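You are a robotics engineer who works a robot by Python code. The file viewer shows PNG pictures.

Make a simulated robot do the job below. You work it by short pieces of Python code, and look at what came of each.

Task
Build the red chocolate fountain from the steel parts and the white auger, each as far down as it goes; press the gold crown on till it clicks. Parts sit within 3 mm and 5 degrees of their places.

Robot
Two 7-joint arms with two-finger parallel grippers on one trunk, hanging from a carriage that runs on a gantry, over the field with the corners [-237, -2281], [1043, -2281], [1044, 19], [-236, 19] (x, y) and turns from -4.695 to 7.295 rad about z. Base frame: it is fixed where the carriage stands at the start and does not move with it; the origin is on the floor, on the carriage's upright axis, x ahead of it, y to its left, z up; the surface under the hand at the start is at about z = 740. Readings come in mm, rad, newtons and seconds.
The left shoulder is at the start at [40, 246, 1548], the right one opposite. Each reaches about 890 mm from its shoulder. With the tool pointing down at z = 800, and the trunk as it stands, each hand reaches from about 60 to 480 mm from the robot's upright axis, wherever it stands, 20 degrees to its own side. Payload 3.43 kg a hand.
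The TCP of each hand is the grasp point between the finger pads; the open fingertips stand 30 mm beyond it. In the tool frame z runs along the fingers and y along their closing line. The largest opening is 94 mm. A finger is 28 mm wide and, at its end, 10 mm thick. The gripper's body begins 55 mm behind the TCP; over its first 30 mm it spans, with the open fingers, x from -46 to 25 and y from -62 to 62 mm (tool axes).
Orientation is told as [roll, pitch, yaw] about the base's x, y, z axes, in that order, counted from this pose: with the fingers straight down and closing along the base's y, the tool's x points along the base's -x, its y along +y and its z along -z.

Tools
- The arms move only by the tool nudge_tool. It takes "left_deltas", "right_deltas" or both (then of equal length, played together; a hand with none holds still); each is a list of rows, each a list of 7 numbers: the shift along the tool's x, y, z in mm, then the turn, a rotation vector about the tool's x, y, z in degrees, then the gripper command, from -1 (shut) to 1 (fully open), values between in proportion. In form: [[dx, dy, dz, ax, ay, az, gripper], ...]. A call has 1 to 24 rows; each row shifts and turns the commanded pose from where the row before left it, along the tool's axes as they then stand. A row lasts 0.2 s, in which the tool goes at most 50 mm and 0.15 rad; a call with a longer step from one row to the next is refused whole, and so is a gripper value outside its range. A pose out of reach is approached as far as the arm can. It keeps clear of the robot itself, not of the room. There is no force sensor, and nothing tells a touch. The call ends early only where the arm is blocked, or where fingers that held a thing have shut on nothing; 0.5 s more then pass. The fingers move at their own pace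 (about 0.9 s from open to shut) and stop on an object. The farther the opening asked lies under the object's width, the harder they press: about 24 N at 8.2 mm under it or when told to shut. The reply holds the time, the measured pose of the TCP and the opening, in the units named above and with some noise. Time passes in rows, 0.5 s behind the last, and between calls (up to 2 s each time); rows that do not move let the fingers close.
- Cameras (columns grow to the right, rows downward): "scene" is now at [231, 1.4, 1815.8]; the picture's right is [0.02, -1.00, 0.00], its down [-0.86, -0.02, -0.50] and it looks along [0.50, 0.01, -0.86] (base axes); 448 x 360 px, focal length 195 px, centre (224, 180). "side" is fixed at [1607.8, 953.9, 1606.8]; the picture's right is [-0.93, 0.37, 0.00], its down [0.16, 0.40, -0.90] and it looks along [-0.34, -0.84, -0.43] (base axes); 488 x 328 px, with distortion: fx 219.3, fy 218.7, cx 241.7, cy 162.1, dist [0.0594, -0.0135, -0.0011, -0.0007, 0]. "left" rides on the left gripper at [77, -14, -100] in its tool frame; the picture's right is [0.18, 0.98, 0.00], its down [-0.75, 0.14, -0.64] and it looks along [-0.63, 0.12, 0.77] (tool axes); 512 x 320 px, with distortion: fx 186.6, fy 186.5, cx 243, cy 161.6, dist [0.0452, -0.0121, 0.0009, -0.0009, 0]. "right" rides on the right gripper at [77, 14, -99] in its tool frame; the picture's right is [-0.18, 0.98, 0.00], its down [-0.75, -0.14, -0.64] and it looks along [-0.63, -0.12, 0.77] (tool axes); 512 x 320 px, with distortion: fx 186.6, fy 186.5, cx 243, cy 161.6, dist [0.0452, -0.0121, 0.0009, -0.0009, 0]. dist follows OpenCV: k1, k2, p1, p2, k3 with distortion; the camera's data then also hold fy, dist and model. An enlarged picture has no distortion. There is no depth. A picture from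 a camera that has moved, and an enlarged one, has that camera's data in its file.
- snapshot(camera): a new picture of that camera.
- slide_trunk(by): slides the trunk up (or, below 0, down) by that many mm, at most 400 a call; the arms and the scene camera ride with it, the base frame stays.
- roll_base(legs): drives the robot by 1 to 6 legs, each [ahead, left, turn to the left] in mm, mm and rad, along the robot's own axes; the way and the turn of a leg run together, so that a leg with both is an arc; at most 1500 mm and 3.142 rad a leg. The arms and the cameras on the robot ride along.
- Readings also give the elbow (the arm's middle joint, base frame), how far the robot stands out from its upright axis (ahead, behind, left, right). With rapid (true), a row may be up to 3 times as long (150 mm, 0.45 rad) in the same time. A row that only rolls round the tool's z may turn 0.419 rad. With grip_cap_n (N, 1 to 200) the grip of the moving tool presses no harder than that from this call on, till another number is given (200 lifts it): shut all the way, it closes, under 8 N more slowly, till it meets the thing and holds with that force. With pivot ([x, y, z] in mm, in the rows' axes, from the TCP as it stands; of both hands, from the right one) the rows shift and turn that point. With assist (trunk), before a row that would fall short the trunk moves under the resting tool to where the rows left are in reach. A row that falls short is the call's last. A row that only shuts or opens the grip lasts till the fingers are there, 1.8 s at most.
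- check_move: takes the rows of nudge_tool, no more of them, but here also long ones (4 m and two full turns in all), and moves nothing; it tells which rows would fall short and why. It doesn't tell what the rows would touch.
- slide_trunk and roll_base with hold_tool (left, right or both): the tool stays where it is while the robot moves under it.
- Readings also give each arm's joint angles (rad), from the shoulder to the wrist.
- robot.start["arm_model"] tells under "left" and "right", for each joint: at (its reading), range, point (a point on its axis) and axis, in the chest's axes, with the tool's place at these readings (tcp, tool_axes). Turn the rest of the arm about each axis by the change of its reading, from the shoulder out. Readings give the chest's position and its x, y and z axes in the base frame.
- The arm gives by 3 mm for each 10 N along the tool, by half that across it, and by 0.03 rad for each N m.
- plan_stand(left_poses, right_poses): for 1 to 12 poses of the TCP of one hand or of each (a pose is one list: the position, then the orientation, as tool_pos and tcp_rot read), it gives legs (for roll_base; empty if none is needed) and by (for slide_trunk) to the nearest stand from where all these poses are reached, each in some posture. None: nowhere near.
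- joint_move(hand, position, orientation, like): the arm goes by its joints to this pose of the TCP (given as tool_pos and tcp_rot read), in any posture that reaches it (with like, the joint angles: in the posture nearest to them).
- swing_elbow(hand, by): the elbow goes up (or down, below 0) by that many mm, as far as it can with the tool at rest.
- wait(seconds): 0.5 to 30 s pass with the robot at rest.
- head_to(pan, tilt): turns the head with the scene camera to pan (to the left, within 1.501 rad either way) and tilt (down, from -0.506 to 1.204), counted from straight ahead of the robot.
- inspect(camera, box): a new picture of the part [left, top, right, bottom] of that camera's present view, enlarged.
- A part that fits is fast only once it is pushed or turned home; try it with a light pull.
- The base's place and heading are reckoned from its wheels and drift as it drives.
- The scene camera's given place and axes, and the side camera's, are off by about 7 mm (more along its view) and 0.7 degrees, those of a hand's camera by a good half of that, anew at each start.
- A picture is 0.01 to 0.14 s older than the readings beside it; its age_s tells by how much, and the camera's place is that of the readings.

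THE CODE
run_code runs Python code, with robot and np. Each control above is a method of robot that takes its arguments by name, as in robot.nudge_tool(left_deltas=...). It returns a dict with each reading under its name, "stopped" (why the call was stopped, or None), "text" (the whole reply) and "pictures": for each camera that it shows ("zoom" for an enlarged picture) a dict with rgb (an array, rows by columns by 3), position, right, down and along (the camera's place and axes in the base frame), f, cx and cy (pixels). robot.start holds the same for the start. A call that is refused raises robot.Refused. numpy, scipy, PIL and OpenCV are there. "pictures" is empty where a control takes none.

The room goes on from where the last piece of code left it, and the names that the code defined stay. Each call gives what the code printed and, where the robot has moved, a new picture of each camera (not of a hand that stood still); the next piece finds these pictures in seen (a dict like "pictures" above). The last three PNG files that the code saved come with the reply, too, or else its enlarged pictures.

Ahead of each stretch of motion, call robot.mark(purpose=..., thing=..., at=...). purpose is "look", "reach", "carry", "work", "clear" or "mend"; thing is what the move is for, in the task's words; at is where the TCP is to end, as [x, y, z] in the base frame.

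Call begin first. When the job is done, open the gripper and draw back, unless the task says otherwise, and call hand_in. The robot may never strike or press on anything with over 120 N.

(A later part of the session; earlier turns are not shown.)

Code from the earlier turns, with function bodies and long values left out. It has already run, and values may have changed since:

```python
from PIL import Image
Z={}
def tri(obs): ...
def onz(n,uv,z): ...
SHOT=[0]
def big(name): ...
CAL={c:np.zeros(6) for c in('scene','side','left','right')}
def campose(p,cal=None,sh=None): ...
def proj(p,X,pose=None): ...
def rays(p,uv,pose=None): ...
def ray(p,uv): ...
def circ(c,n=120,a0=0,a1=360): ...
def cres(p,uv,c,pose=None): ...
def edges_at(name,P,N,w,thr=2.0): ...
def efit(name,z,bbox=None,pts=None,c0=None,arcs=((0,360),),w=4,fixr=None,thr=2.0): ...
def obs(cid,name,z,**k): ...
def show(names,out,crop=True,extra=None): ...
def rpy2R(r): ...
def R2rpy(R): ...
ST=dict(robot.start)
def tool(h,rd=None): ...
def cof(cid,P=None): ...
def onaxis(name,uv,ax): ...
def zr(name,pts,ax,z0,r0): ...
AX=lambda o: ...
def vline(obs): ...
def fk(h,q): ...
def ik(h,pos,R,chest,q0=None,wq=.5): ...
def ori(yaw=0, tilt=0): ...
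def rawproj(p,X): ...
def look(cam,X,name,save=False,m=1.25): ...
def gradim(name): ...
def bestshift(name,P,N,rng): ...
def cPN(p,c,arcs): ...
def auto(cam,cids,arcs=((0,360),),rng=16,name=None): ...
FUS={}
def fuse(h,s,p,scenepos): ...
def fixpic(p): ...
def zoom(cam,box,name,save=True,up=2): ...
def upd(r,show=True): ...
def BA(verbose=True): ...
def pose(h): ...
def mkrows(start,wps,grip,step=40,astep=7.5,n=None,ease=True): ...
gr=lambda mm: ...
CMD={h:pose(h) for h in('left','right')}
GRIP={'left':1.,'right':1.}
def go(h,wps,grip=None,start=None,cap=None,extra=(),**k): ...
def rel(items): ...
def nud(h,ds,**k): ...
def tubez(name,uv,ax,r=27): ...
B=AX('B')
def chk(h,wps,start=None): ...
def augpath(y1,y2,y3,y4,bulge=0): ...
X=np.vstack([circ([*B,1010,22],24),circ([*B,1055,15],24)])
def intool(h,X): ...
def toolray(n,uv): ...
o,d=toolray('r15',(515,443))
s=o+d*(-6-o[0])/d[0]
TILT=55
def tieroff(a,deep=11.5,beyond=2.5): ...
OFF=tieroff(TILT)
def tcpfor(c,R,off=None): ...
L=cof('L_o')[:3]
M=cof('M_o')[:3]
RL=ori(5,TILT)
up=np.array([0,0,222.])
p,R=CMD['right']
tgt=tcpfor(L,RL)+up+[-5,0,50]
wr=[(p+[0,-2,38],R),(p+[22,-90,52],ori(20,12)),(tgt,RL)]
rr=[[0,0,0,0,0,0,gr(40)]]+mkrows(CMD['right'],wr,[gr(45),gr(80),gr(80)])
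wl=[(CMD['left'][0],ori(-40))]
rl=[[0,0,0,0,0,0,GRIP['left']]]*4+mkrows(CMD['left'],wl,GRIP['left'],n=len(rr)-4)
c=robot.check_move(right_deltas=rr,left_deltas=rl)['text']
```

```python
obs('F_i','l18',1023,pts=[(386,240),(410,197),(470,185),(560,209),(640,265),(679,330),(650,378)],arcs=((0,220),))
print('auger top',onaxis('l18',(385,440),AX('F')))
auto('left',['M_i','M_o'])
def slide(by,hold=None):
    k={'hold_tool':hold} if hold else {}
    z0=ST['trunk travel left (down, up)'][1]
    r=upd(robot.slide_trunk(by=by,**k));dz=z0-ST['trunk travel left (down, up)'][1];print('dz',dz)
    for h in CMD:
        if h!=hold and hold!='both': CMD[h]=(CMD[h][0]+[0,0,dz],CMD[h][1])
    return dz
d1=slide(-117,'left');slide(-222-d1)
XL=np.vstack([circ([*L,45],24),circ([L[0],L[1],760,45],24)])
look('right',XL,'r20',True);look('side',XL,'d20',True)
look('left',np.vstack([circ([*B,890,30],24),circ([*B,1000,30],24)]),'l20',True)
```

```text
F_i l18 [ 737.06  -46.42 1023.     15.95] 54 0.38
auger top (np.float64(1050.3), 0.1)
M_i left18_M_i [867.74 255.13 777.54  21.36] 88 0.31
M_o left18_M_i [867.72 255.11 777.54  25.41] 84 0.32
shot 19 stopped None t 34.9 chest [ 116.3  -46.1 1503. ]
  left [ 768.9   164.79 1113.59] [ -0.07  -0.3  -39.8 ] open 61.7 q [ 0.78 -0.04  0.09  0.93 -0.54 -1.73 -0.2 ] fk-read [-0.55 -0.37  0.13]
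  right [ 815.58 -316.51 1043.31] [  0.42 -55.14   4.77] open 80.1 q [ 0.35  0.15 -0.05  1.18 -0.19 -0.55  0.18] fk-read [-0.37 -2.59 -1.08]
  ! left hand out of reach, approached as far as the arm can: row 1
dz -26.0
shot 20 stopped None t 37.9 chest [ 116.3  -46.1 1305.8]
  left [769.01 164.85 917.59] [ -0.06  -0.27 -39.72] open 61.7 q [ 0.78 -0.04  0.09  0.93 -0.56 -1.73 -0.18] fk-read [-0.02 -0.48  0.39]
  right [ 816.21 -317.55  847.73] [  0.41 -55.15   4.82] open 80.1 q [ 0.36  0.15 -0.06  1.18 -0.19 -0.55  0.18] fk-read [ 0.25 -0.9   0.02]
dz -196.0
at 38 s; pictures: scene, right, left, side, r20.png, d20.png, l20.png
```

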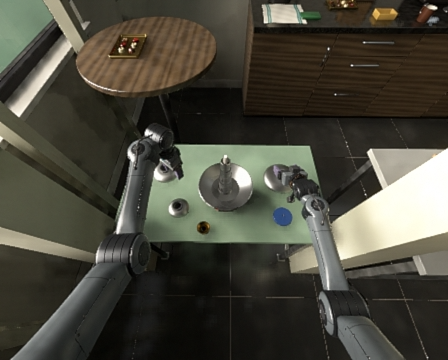

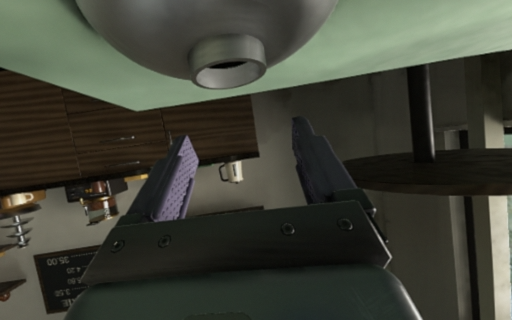

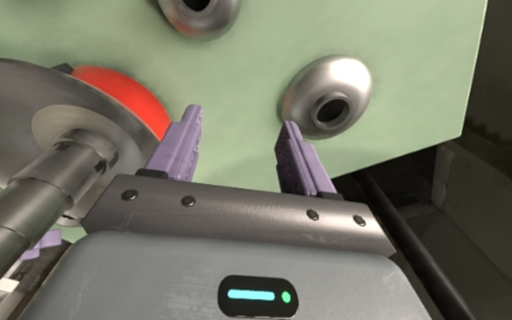

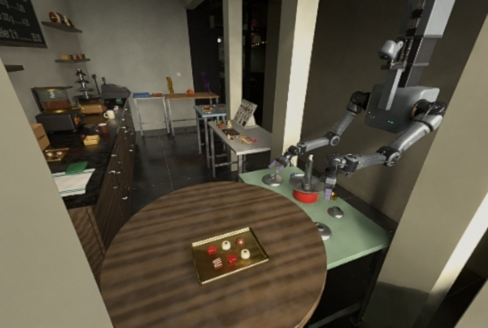

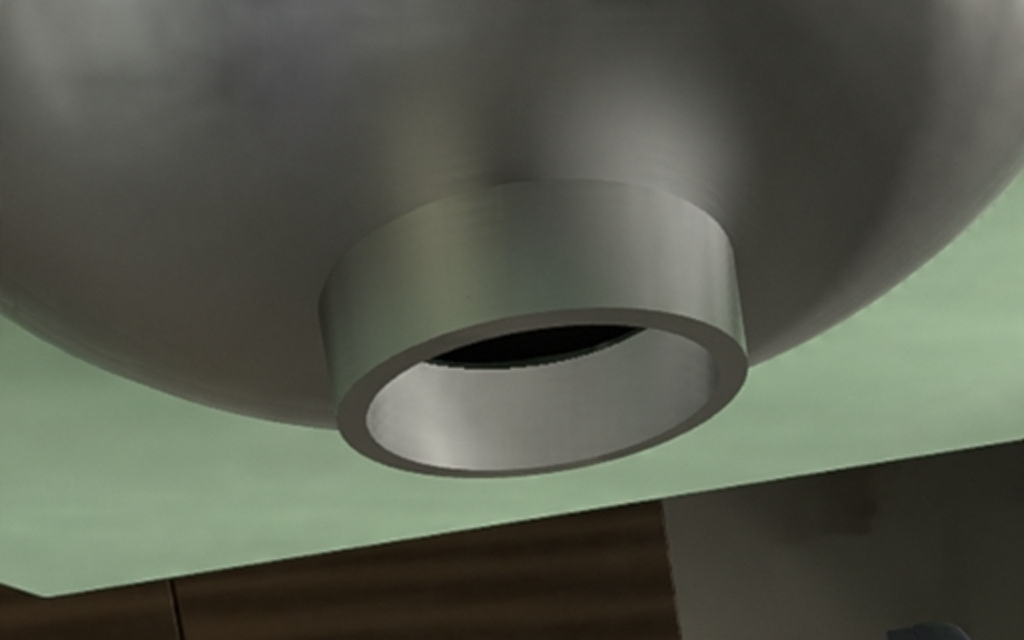

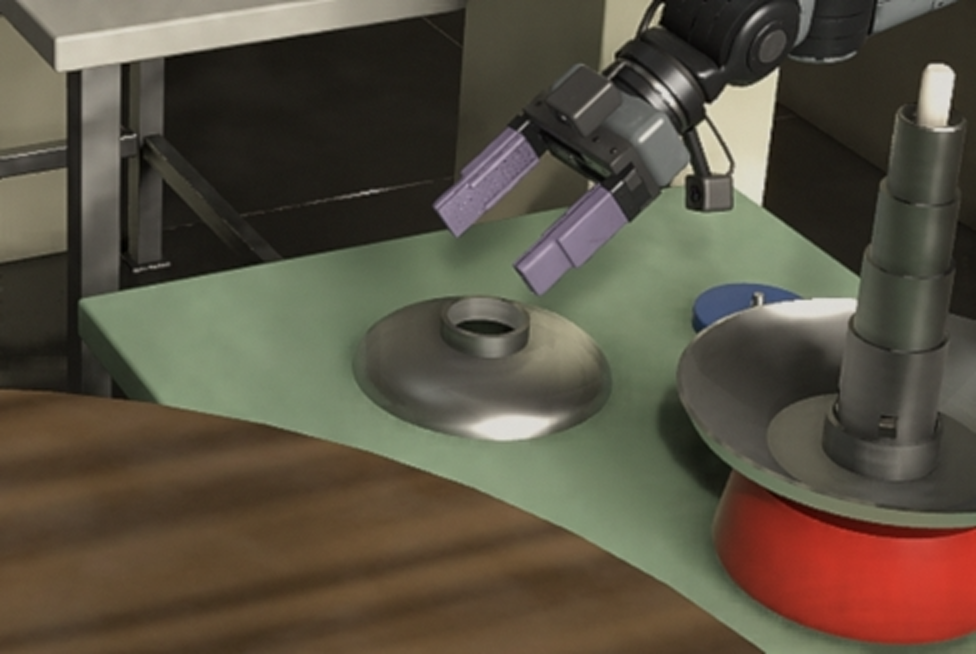

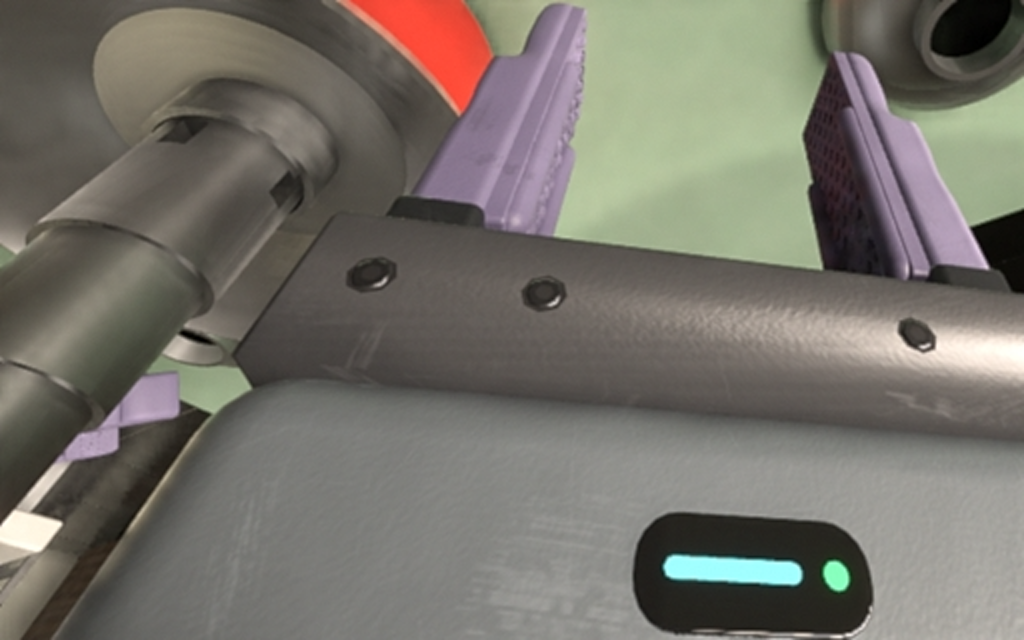

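```python
auto('right',['L_i','L_o'],name='r20');auto('left',['M_i','M_o']);auto('scene',['S_i']);auto('scene',['crown_o','crown_i']);auto('scene',['floor'],arcs=((60,300),))
BA()
print('collar foot',zr('r20',[(319,303),(380,228),(480,186),(560,179),(660,190),(730,235)],AX('L'),768,28))
p=look('right',[[L[0]+24,L[1],L[2]-16]],'r20b')
im=big('r20b').astype(float)/255;Image.fromarray((im**.5*255).astype(np.uint8)).save('a.png')
```

```text
L_i r20 [ 837.46 -316.6   780.5    24.8 ] 83 0.38
L_o r20 [ 837.33 -316.58  780.5    28.7 ] 90 0.32
M_i left20_M_i [866.87 255.08 777.54  21.4 ] 87 0.29
M_o left20_M_i [866.83 255.06 777.54  25.38] 85 0.37
S_i scene20_S_i [671.56 167.4  774.31  18.19] 87 0.3
crown_o scene20_crown_o [573.87  45.33 771.4   27.86] 90 0.34
crown_i scene20_crown_o [574.03  45.34 771.4   24.9 ] 84 0.4
floor scene20_floor [736.8  -45.32 815.49  61.75] 57 0.29
   r_f2 [ 1.01 -4.65]
cost 58.850115071676406
fw=13.9(0.1), fy=0.9(0.2), xB=737.1(0.3), yB=-45.8(0.2), zsock=838.0(0.4), rsock_o=32.0(0.1), rsock_i=28.4(0.0), zfloor=815.9(0.4), rfloor=61.9(0.1), xC=573.9(0.4), yC=44.9(0.2), zC=771.9(0.5), rcrown_o=28.0(0.0), rcrown_i=24.9(0.0), xL=834.9(0.4), yL=-316.7(0.3), zL=781.1(0.4), rL_i=24.4(0.0), rL_o=28.4(0.0), xM=867.0(0.4), yM=255.1(0.3), zM=778.0(0.5), rM_i=21.3(0.0), rM_o=25.4(0.0), xS=671.5(0.4), yS=166.9(0.3), zS=774.8(0.5), rS_i=18.3(0.1), rS_o=22.4(0.1), xT=717.6(0.6), yT=388.3(0.4), zT=946.5(0.8), rT_top=18.0(0.1), zT3=904.2(1.0), rT3=21.0(0.1), rT3i=18.0(0.1), zT2=862.4(1.2), rT2=24.0(0.1), rT2i=21.0(0.1), zT1=818.8(1.4), rT1=26.9(0.1), rT1i=24.0(0.1), xA=635.7(0.4), yA=-301.0(0.2), zA=986.6(0.7), rA_top=6.0(0.1), xF=736.6(0.3), yF=-45.9(0.3), zF=1023.8(0.5), rF_i=15.9(0.0)
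{'scene': array([  2.42,  -2.4 ,  -7.98, -12.88,  -0.4 ,   4.75]), 'side': array([-1.  ,  3.67,  4.42, -3.62,  5.23, -3.73]), 'left': array([ 0.76,  3.24, -1.81, -2.42,  2.67,  2.78]), 'right': array([ 2.39, -5.7 , -2.58,  3.78, -1.75, -3.23])}
{('left', 20): array([ 0.2 ,  0.28,  0.28, -0.29,  0.01,  0.15]), ('right', 20): array([-0.18, -0.18, -0.02,  0.04, -0.09, -0.07]), ('scene', 20): array([ 0.08, -0.04, -0.05,  0.08,  0.18, -0.04])}
collar foot [767.06  28.52]
at 38 s; pictures: a.png
```

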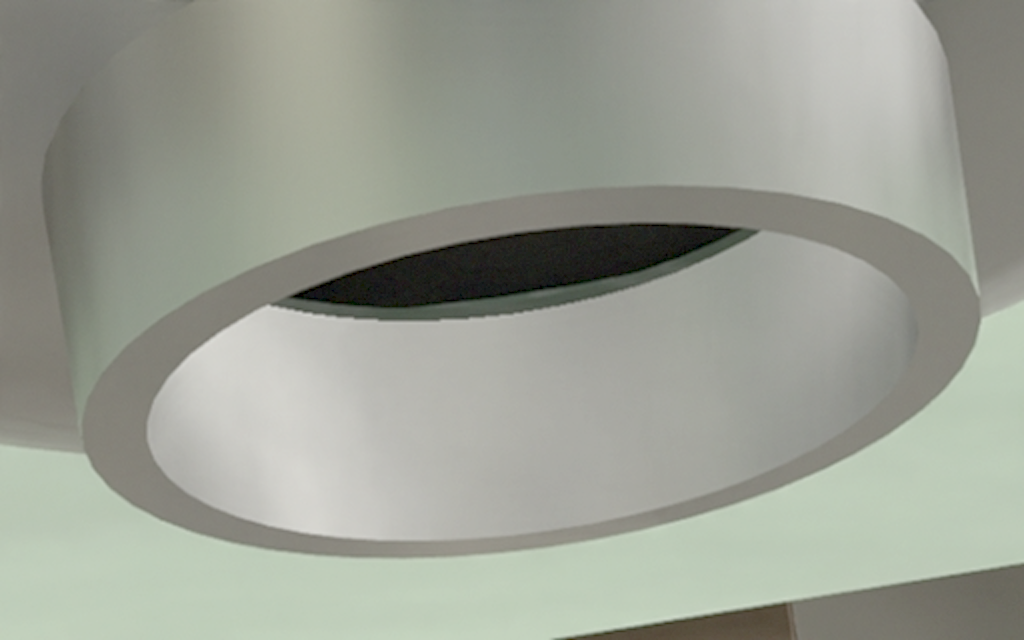

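```python
def rpose(h):
    ps=[p for p in Z.values() if p['cam']==h and p['shot']==SHOT[0]];t,R=pose(h)
    if not ps: return t,R
    o0,R0=campose(ps[0],CAL,{});o1,R1=campose(ps[0]);D=R1@R0.T
    return o1+D@(t-o0),D@R
OFF=tieroff(TILT,12,2.5);L=cof('L_o')[:3]
go('right',[(tcpfor(L,RL)+[0,0,14],RL),(tcpfor(L,RL),RL)],gr(70),start=rpose('right'),step=18)
look('right',XL,'r21',True)
t,R=pose('right');print('lowest corner',t+R@[14,0,30],L)
```

```text
shot 21 stopped None t 39.1 chest [ 116.3  -46.1 1305.8]
  left [768.97 165.4  917.31] [ -0.05  -0.26 -39.78] open 61.7 q [ 0.78 -0.03  0.09  0.93 -0.56 -1.73 -0.18] fk-read [0.11 0.6  0.84]
  right [ 820.36 -318.17  796.89] [ -0.42 -55.22   5.55] open 70.1 q [ 0.41  0.13 -0.08  0.96 -0.15 -0.39  0.14] fk-read [0.67 0.44 0.13]
  ! right joints allow a turn about the tool's z of: [2.094, -5.236]
  rows 4 meas-cmd [-0.58 -0.24 -0.85] [-0.22 -0.24  0.21]
lowest corner [ 836.96 -316.77  768.28] [ 834.93 -316.7   781.06]
at 39 s; pictures: scene, right, side, r21.png
```

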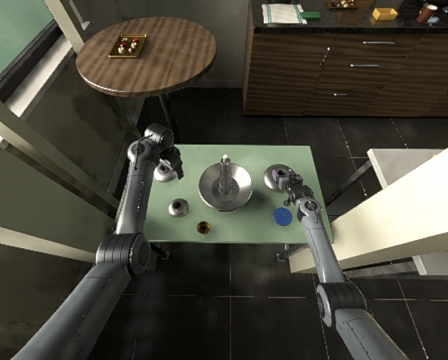

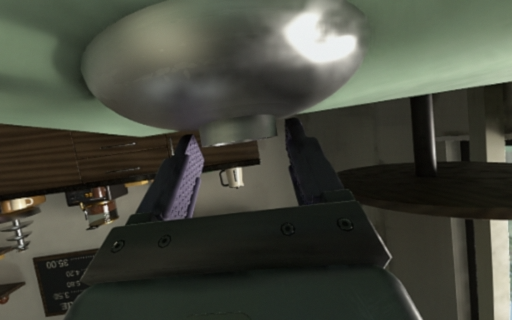

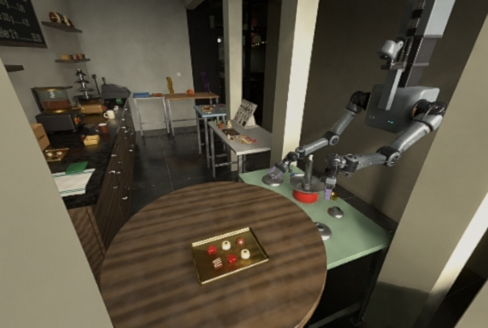

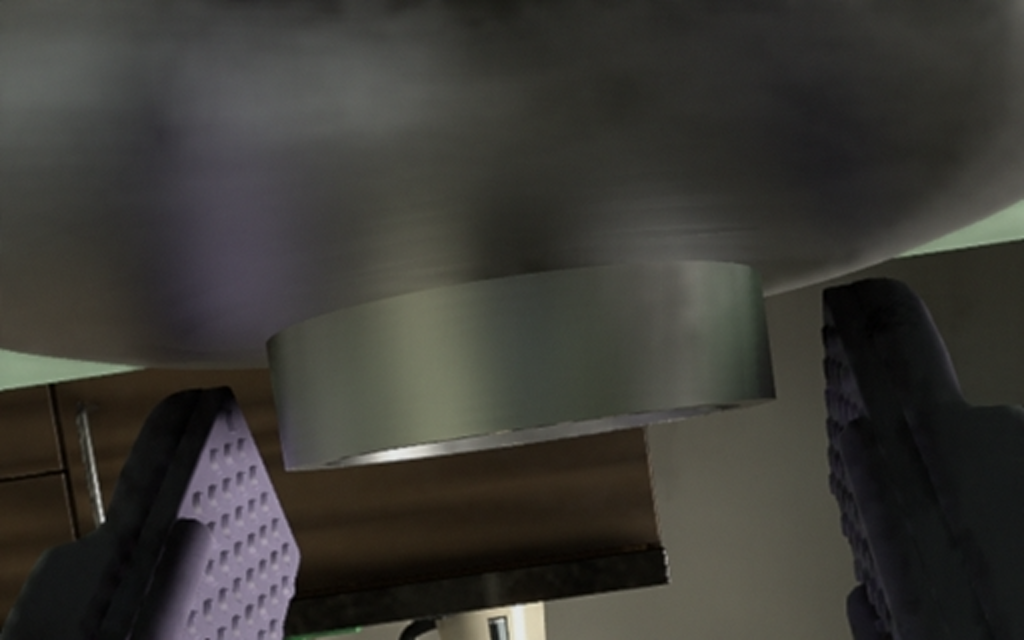

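```python
for uv,y in(((231,386),-35.9),((823,288),35.9),((301,562),-35.9)):
    o,d=toolray('r21',uv);print(o+d*(30-o[2])/d[2])
t,R=pose('right')
print(proj(Z['r21'],[t+R@[14,-35.9,30],t+R@[14,35.9,30]]))
print([onaxis('r21',uv,L[:2]) for uv in[(287,470),(776,398),(267,347),(753,270),(231,386),(823,288)]])
look('side',XL,'d21',True)
```

```text
[ 13.6 -35.7  30. ]
[13.77 35.87 30.  ]
[-14.69 -36.02  30.  ]
[[228.25 383.46]
 [823.15 286.17]]
[(np.float64(780.2), -28.4), (np.float64(780.1), 28.5), (np.float64(766.3), -28.4), (np.float64(765.6), 27.8), (np.float64(770.2), -32.9), (np.float64(769.0), 35.1)]
at 39 s; pictures: d21.png
```

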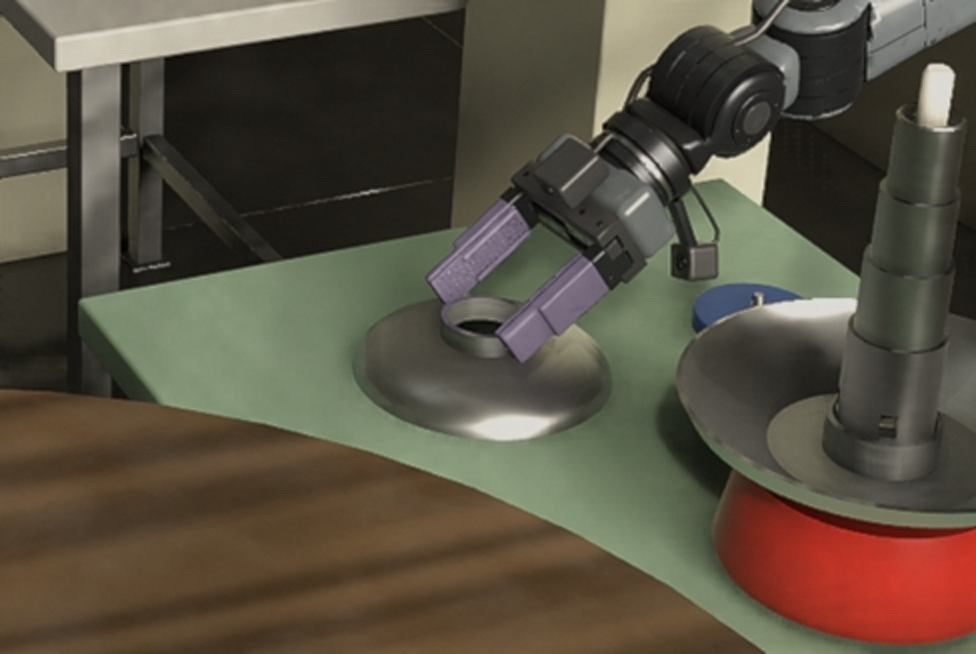

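```python
def grip(h,g,cap=None):
    kw={h+'_deltas':[[0,0,0,0,0,0,g]]}
    if cap: kw['grip_cap_n']=cap
    GRIP[h]=g;return upd(robot.nudge_tool(**kw))
grip('right',-1)
zoom('right',[70,0,390,200],'r22',True)
if 50<ST['right_opening']<59:
    robot.mark(purpose='carry',thing='large steel tier',at=[float(v) for v in tcpfor([*B,912],ori(15,TILT))])
    go('right',[(tcpfor(L+[-2,4,45],RL),RL)],-1,step=20)
    zoom('right',[70,0,390,200],'r23',True);look('side',XL+[0,0,40],'d23',True)
```

```text
shot 22 stopped None t 40.4 chest [ 116.3  -46.1 1305.8]
  left [768.62 165.58 917.28] [ -0.05  -0.19 -39.84] open 61.7 q [ 0.78 -0.03  0.09  0.93 -0.56 -1.73 -0.18] fk-read [ 0.79 -0.28 -0.5 ]
  right [ 819.77 -318.01  797.57] [ -0.41 -54.97   5.13] open 54.8 q [ 0.41  0.13 -0.08  0.97 -0.14 -0.4   0.14] fk-read [ 0.86 -0.55 -0.07]
  ! right joints allow a turn about the tool's z of: [2.094, -5.236]
shot 23 stopped None t 41.7 chest [ 116.1  -46.1 1305.7]
  left [768.22 165.72 917.21] [ -0.05  -0.18 -39.84] open 61.7 q [ 0.78 -0.03  0.09  0.93 -0.56 -1.73 -0.18] fk-read [ 0.51 -0.19 -0.54]
  right [ 817.13 -314.45  840.77] [ -0.39 -54.89   5.04] open 54.8 q [ 0.36  0.14 -0.07  1.16 -0.16 -0.54  0.17] fk-read [ 1.1  -0.11 -0.09]
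  ! right joints allow a turn about the tool's z of: [1.396, -5.236]
  rows 4 meas-cmd [-1.81 -0.52 -1.97] [-0.23  0.09 -0.28]
at 42 s; pictures: scene, right, side, r22.png, r23.png, d23.png
```

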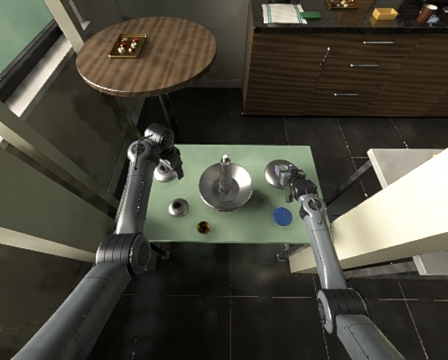

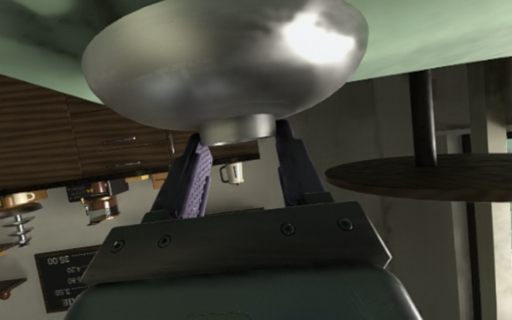

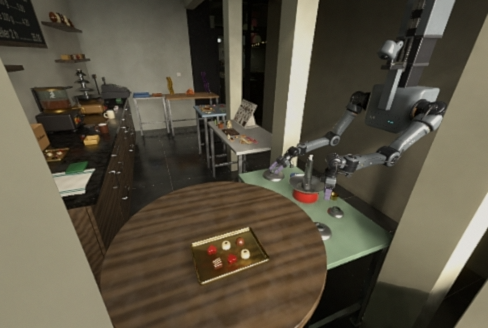

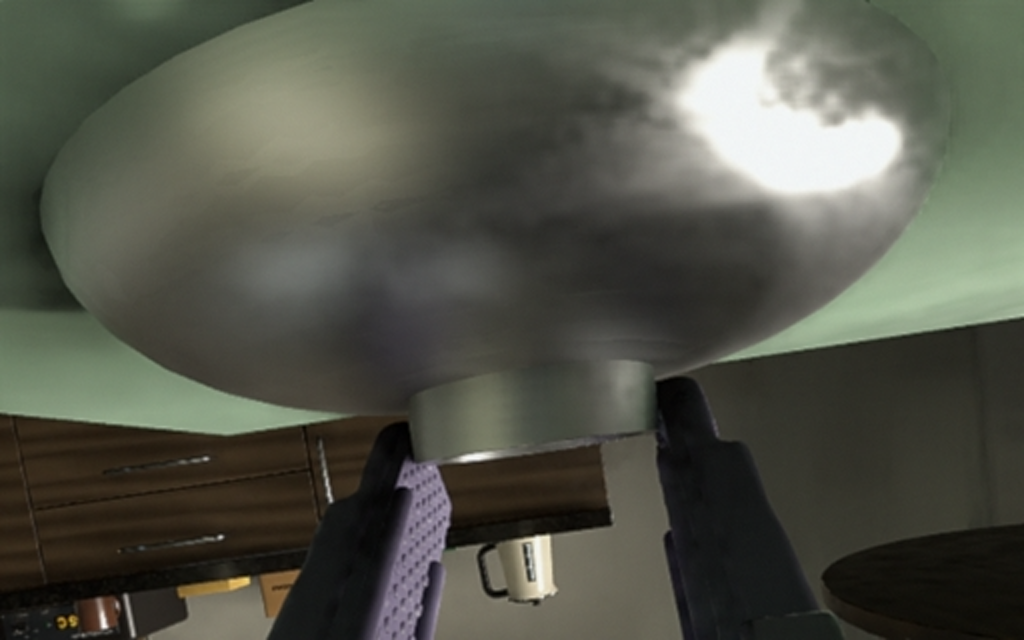

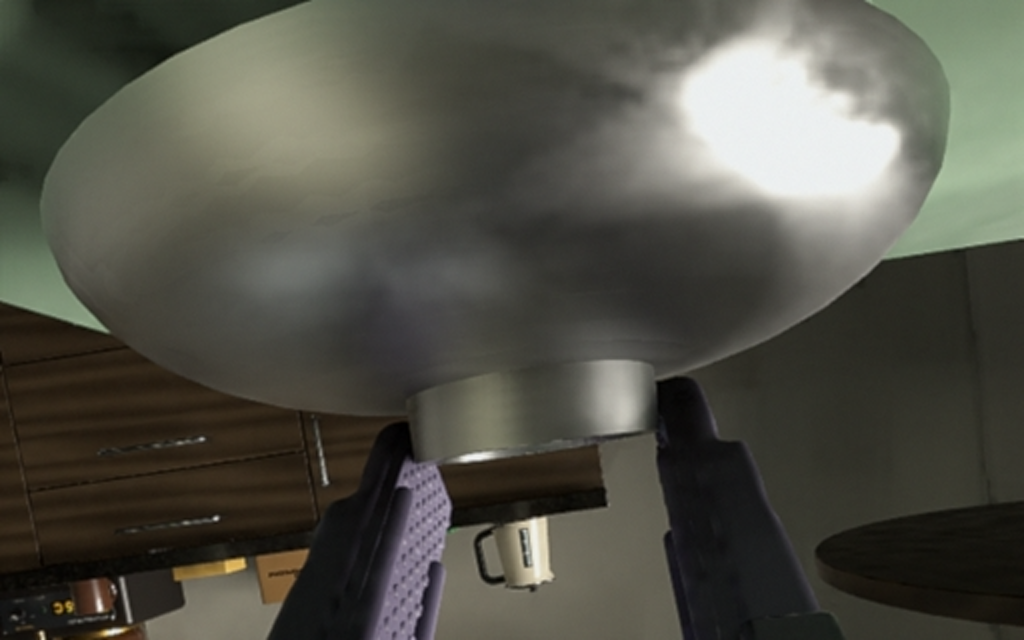

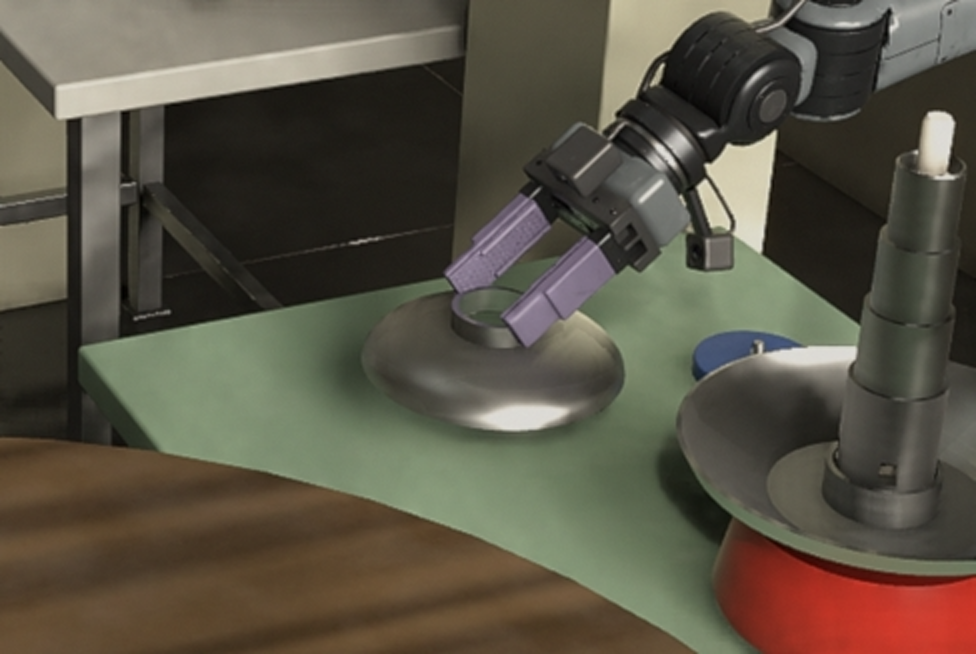

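```python
B=AX('B');F=cof('F_i')[:3];R15=ori(15,TILT)
Fx=F[:2]+[1,.3]
wps=[(tcpfor([815,-265,980],ori(8,TILT)),ori(8,TILT)),(tcpfor([785,-185,1090],ori(11,TILT)),ori(11,TILT)),(tcpfor([758,-105,1113],ori(14,TILT)),ori(14,TILT)),(tcpfor([Fx[0]+1,Fx[1]-5,1100],R15),R15),(tcpfor([*Fx,1052],R15),R15)]
c=robot.check_move(right_deltas=mkrows(CMD['right'],wps,-1,step=32))['text'];print(c)
if c.startswith('every'):
    go('right',wps,-1,step=32)
    XT=np.vstack([circ([*B,1052,40],24),circ([*B,930,60],24)])
    zoom('right',[70,0,390,200],'r24',True);look('side',XT,'d24',True);look('scene',XT,'s24',True)
```

```text
every row is in reach
shot 24 stopped None t 45.5 chest [ 116.1  -46.1 1305.7]
  left [768.32 165.78 917.51] [ -0.06  -0.19 -39.84] open 61.7 q [ 0.78 -0.03  0.09  0.93 -0.56 -1.73 -0.18] fk-read [ 1.01 -0.16  0.25]
  right [ 724.34  -47.59 1067.34] [ -0.52 -54.88  15.2 ] open 54.7 q [ 0.53  0.16 -0.7   1.8  -0.02 -1.25  0.56] fk-read [ 0.91 -0.39 -0.73]
  ! right joints allow a turn about the tool's z of: [1.571, -6.109]
  rows 17 meas-cmd [ 0.26  1.63 -1.34] [-0.32  0.03 -0.22]
at 46 s; pictures: scene, right, side, r24.png, d24.png, s24.png
```

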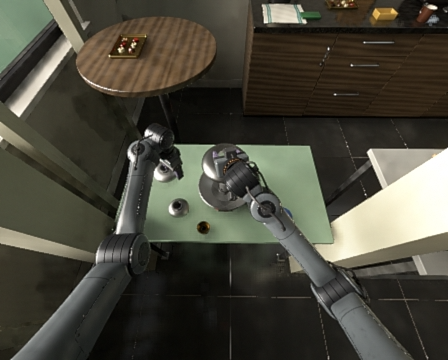

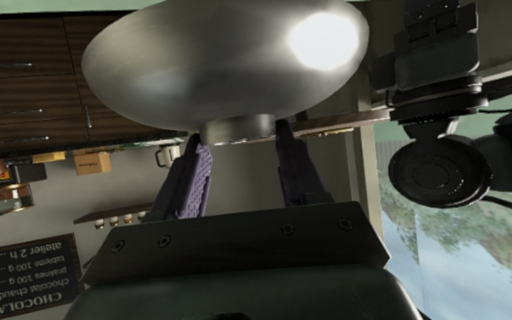

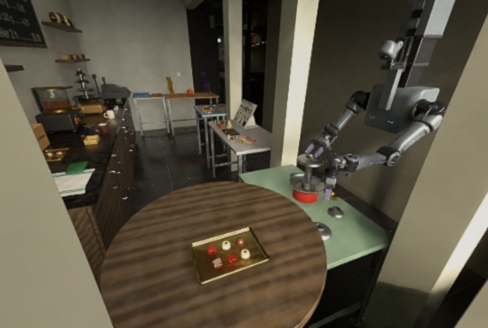

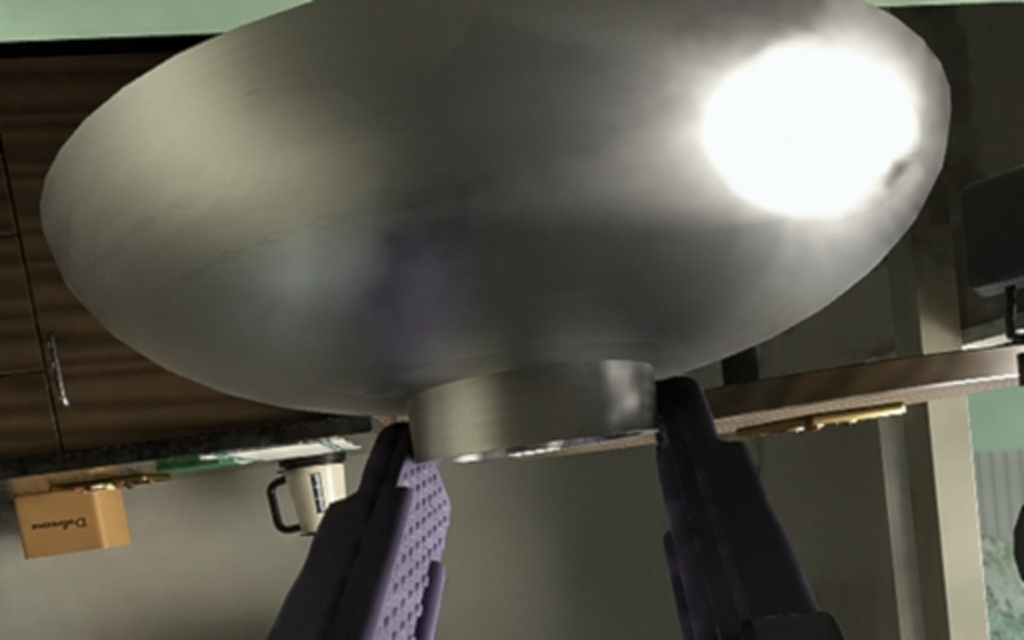

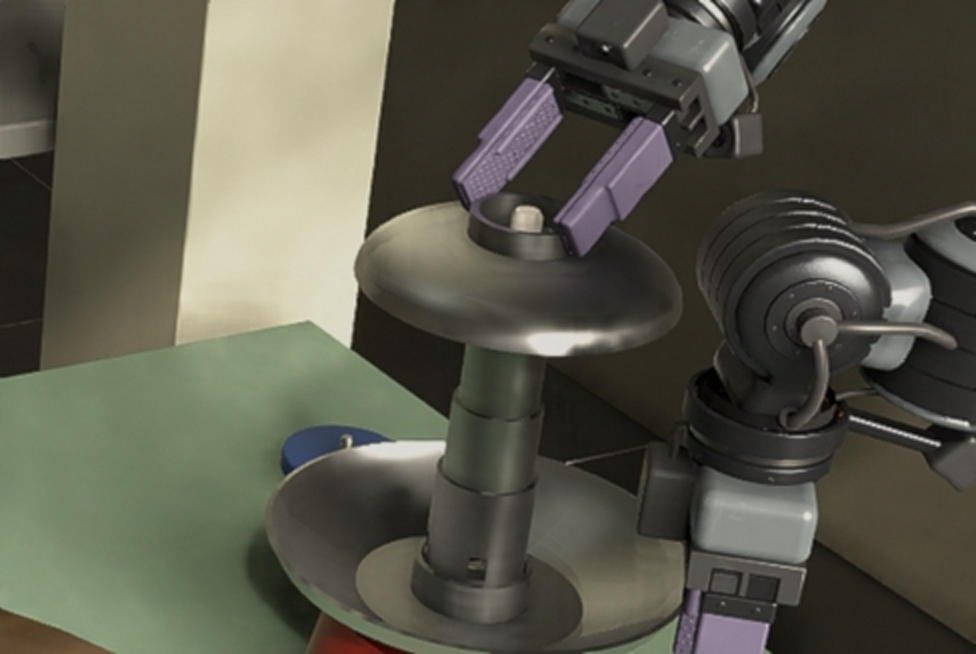

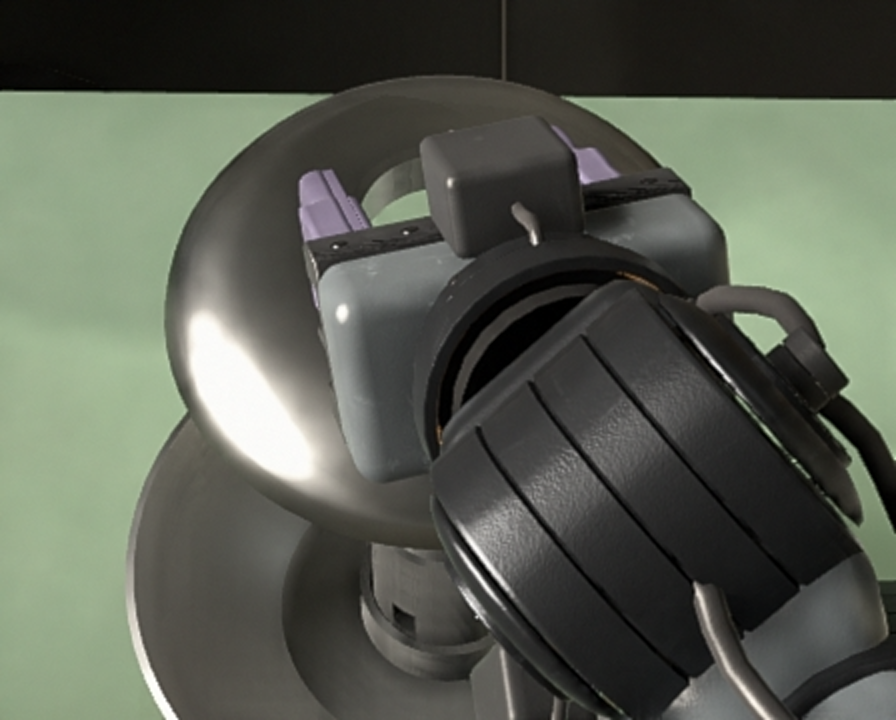

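```python
t,R=FUS[('right',22)];t=(t+FUS[('right',21)][0])/2;INH=R.T@(L-t);print(INH)
nud('right',[(-1.3,-1.2,-10),(-1.3,-1.2,-47)],step=14)
t,R=pose('right');c=t+R@INH;print('collar',c)
XT=np.vstack([circ([*B,1050,30],24),circ([*B,985,35],24)])
look('right',XT,'r25',True,m=1.1);look('side',XT,'d25',True);zoom('left',[0,110,150,290],'l25',True)
```

```text
[ 4.67  0.21 21.51]
shot 25 stopped None t 46.8 chest [ 116.1  -46.1 1305.7]
  left [768.29 165.78 917.45] [ -0.05  -0.18 -39.84] open 61.7 q [ 0.78 -0.03  0.09  0.93 -0.56 -1.73 -0.18] fk-read [ 1.06 -0.17  0.36]
  right [ 722.6   -49.21 1020.51] [ -0.5  -54.89  15.15] open 54.7 q [ 0.5   0.21 -0.78  1.75  0.05 -1.15  0.58] fk-read [1.02 0.06 0.39]
  ! right joints allow a turn about the tool's z of: [1.396, -5.934]
  rows 5 meas-cmd [-0.17  1.21 -1.16] [-0.31  0.03 -0.26]
collar [ 736.99  -45.29 1004.32]
at 47 s; pictures: scene, right, side, r25.png, d25.png, l25.png
```

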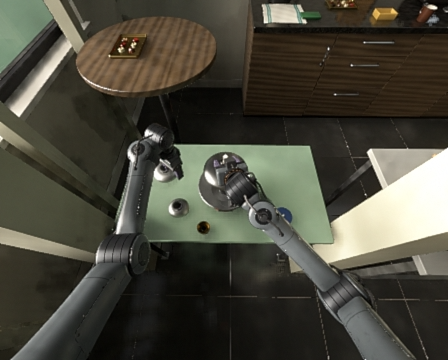

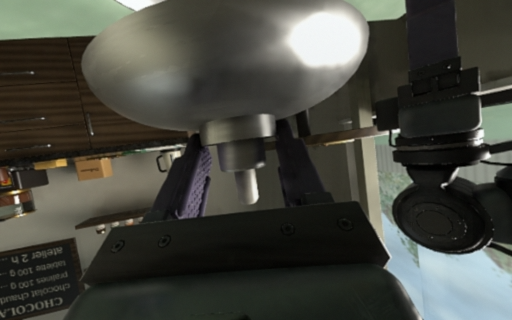

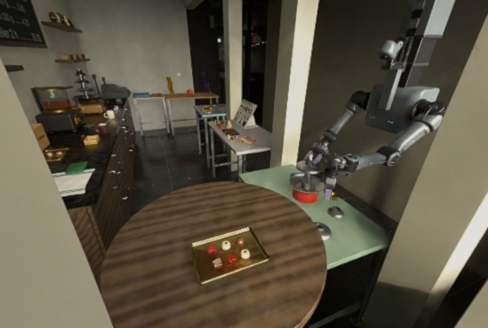

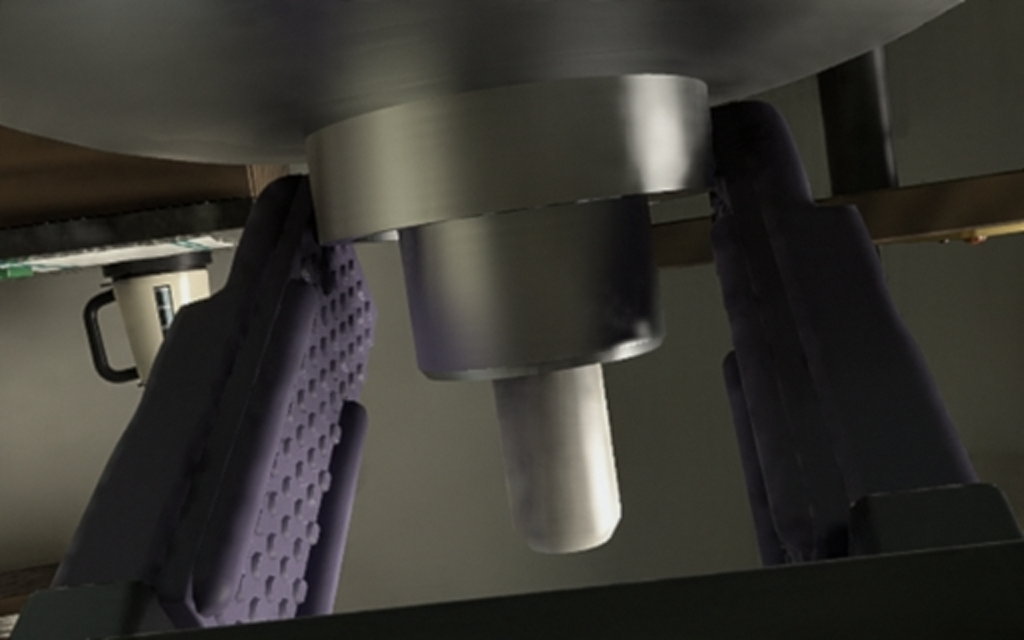

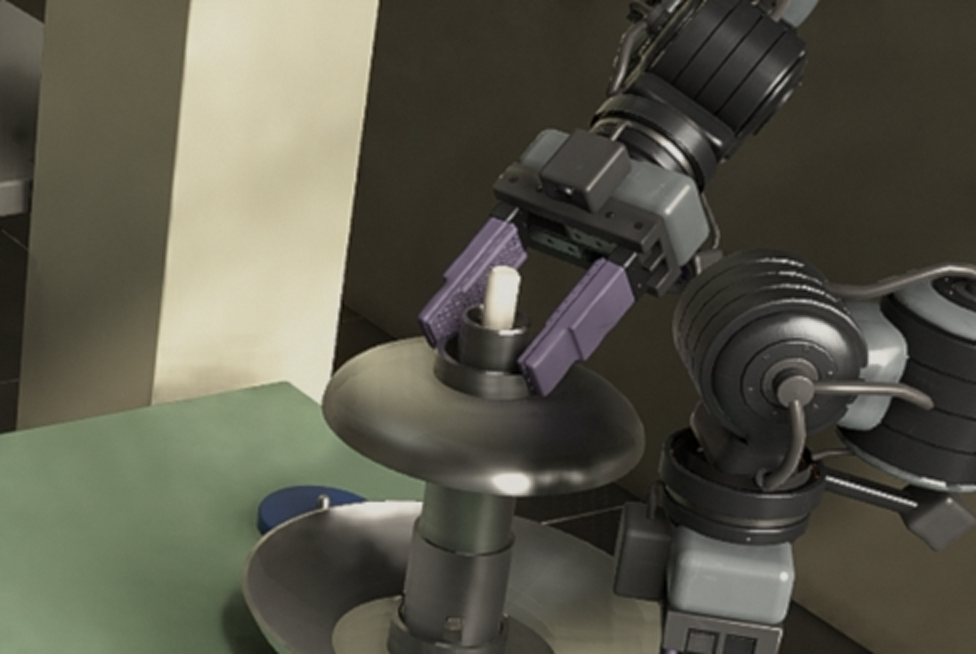

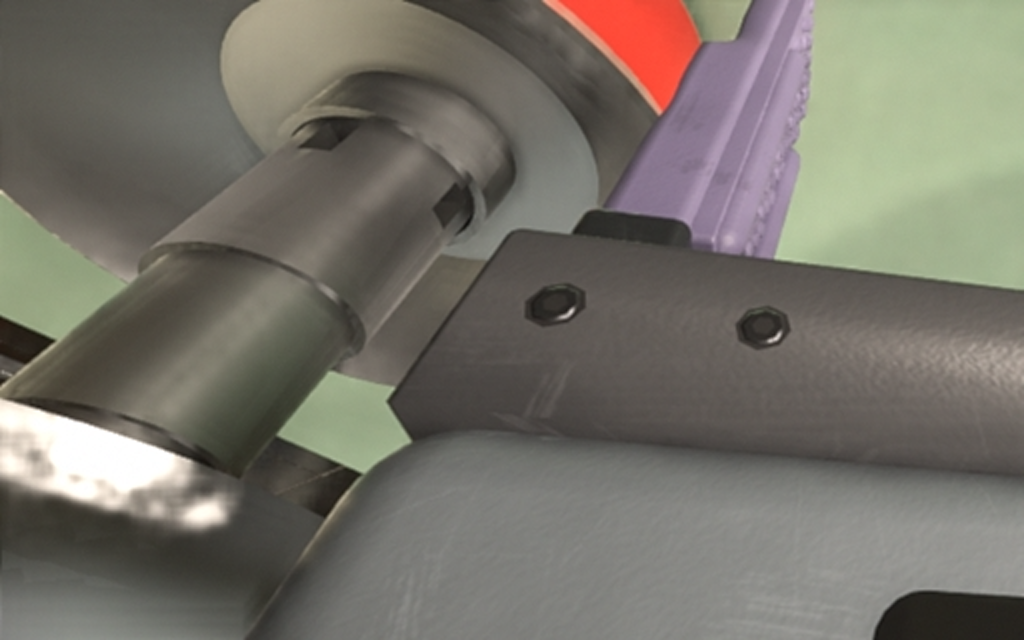

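```python
def lat(name,uv,ax):
    o,d=rays(Z[name],uv);d=d[:,:2]/np.linalg.norm(d[:,:2],axis=1)[:,None];q=o[:2]-ax
    return d[:,0]*q[1]-d[:,1]*q[0]
def sil(name,ax,r,z0,z1,wmm=2.5,thr=1.0,off=0):
    p=Z[name];o,_=campose(p);v=np.array(ax)-o[:2];D=np.linalg.norm(v);v/=D;n=np.array([-v[1],v[0]]);res=[]
    for s in(-1,1):
        xy=ax+off*n+r*(s*n*np.sqrt(1-(r/D)**2)-v*r/D)
        zz=np.linspace(z0,z1,20);P=proj(p,np.c_[np.tile(xy,(20,1)),zz]);P2=proj(p,np.c_[np.tile(xy+n,(20,1)),zz])
        T=P[-1]-P[0];T/=np.linalg.norm(T);N=np.array([T[1],-T[0]]);sc=abs((P2-P)[0]@N)
        E=edges_at(name,P,np.tile(N,(20,1)),wmm*sc,thr)
        l=lat(name,E,ax) if len(E) else np.array([np.nan]);res.append((np.median(l),np.median(abs(l-np.median(l))),len(E)))
    print(name,'r',r,'edges',[(round(float(a),2),round(float(b),2),c) for a,b,c in res],'mid %.2f half %.2f'%((res[0][0]+res[1][0])/2,(res[1][0]-res[0][0])/2),'dir',n)
    return (res[0][0]+res[1][0])/2,n
f2=F[:2]
sil('r25',f2,18,1008,1021);sil('r25',f2,28.4,991,1002)
sil('d25',f2,18,1010,1021);sil('d25',f2,28.4,991,1002);sil('d25',f2,24,900,925);sil('d25',f2,27,850,890)
sil('l25',f2,27,850,890);sil('l25',f2,24,900,930)
zr0=781-743.2
obs('Lrim','d20',743.2,c0=[L[0],L[1],743.2,84.4],arcs=((-40,140),),w=8)
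obs('Lrim','d25',c[2]-zr0,c0=[c[0],c[1],c[2]-zr0,84.4],arcs=((-40,140),),w=8)
print(L,F,B)
```

```text
r25 r 18 edges [(-17.29, 0.03, 20), (18.19, 0.46, 20)] mid 0.45 half 17.74 dir [-0.13  0.99]
r25 r 28.4 edges [(-28.1, 0.03, 19), (28.57, 0.13, 14)] mid 0.23 half 28.34 dir [-0.13  0.99]
d25 r 18 edges [(-19.24, 0.5, 9), (19.59, 0.26, 11)] mid 0.18 half 19.41 dir [ 0.75 -0.66]
d25 r 28.4 edges [(nan, nan, 0), (28.1, 0.52, 19)] mid nan half nan dir [ 0.75 -0.66]
d25 r 24 edges [(-24.03, 0.39, 17), (23.89, 0.13, 17)] mid -0.07 half 23.96 dir [ 0.75 -0.66]
d25 r 27 edges [(-26.73, 0.13, 20), (27.2, 0.13, 20)] mid 0.23 half 26.96 dir [ 0.75 -0.66]
l25 r 27 edges [(-27.73, 0.03, 20), (26.7, 0.03, 20)] mid -0.52 half 27.22 dir [0.99 0.14]
l25 r 24 edges [(-24.42, 0.08, 20), (23.39, 0.04, 20)] mid -0.52 half 23.90 dir [0.99 0.14]
Lrim d20 [ 837.88 -311.66  743.2    83.75] 41 0.38
Lrim d25 [742.38 -39.81 966.52  83.45] 45 0.33
[ 834.93 -316.7   781.06] [ 736.64  -45.88 1023.79] [737.1  -45.78]
at 47 s; pictures: none, as the robot has not moved
```

```python
nud('right',[(-.1,.3,-43)],step=14)
t,R=pose('right');c=t+R@INH;print('collar',c)
XT=np.vstack([circ([*B,1000,30],24),circ([*B,940,35],24)])
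look('right',XT,'r26',True,m=1.1);look('side',XT,'d26',True);zoom('left',[0,110,150,290],'l26',True)
sil('r26',f2,21,964,977);sil('r26',f2,28.4,948,959)
cc=obs('Lrim','d26',c[2]-zr0,c0=[c[0]+4,c[1]+5,c[2]-zr0,83.5],arcs=((-40,140),),w=6);print('side lat',(cc[:2]-f2)@[.754,-.657])
sil('l26',f2,28.4,948,959)
```

```text
shot 26 stopped None t 48.3 chest [ 116.2  -46.1 1305.7]
  left [768.4  165.81 917.51] [ -0.05  -0.18 -39.84] open 61.7 q [ 0.78 -0.03  0.09  0.93 -0.56 -1.73 -0.18] fk-read [ 1.05 -0.22  0.26]
  right [722.88 -48.53 977.44] [ -0.52 -54.86  15.19] open 54.7 q [ 0.48  0.23 -0.84  1.68  0.11 -1.05  0.58] fk-read [ 0.19 -1.02 -0.03]
  ! right joints allow a turn about the tool's z of: [1.396, -5.934]
  rows 5 meas-cmd [ 0.21  1.58 -1.24] [-0.32  0.05 -0.23]
collar [737.26 -44.61 961.24]
r26 r 21 edges [(-19.91, 0.03, 20), (21.97, 0.05, 20)] mid 1.03 half 20.94 dir [-0.13  0.99]
r26 r 28.4 edges [(-27.39, 0.03, 20), (28.71, 0.6, 17)] mid 0.66 half 28.05 dir [-0.13  0.99]
Lrim d26 [741.32 -40.82 923.44  83.63] 35 0.48
side lat 0.20279406092290403
l26 r 28.4 edges [(nan, nan, 0), (28.15, 0.05, 19)] mid nan half nan dir [0.99 0.14]
at 48 s; pictures: scene, right, side, r26.png, d26.png, l26.png
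```

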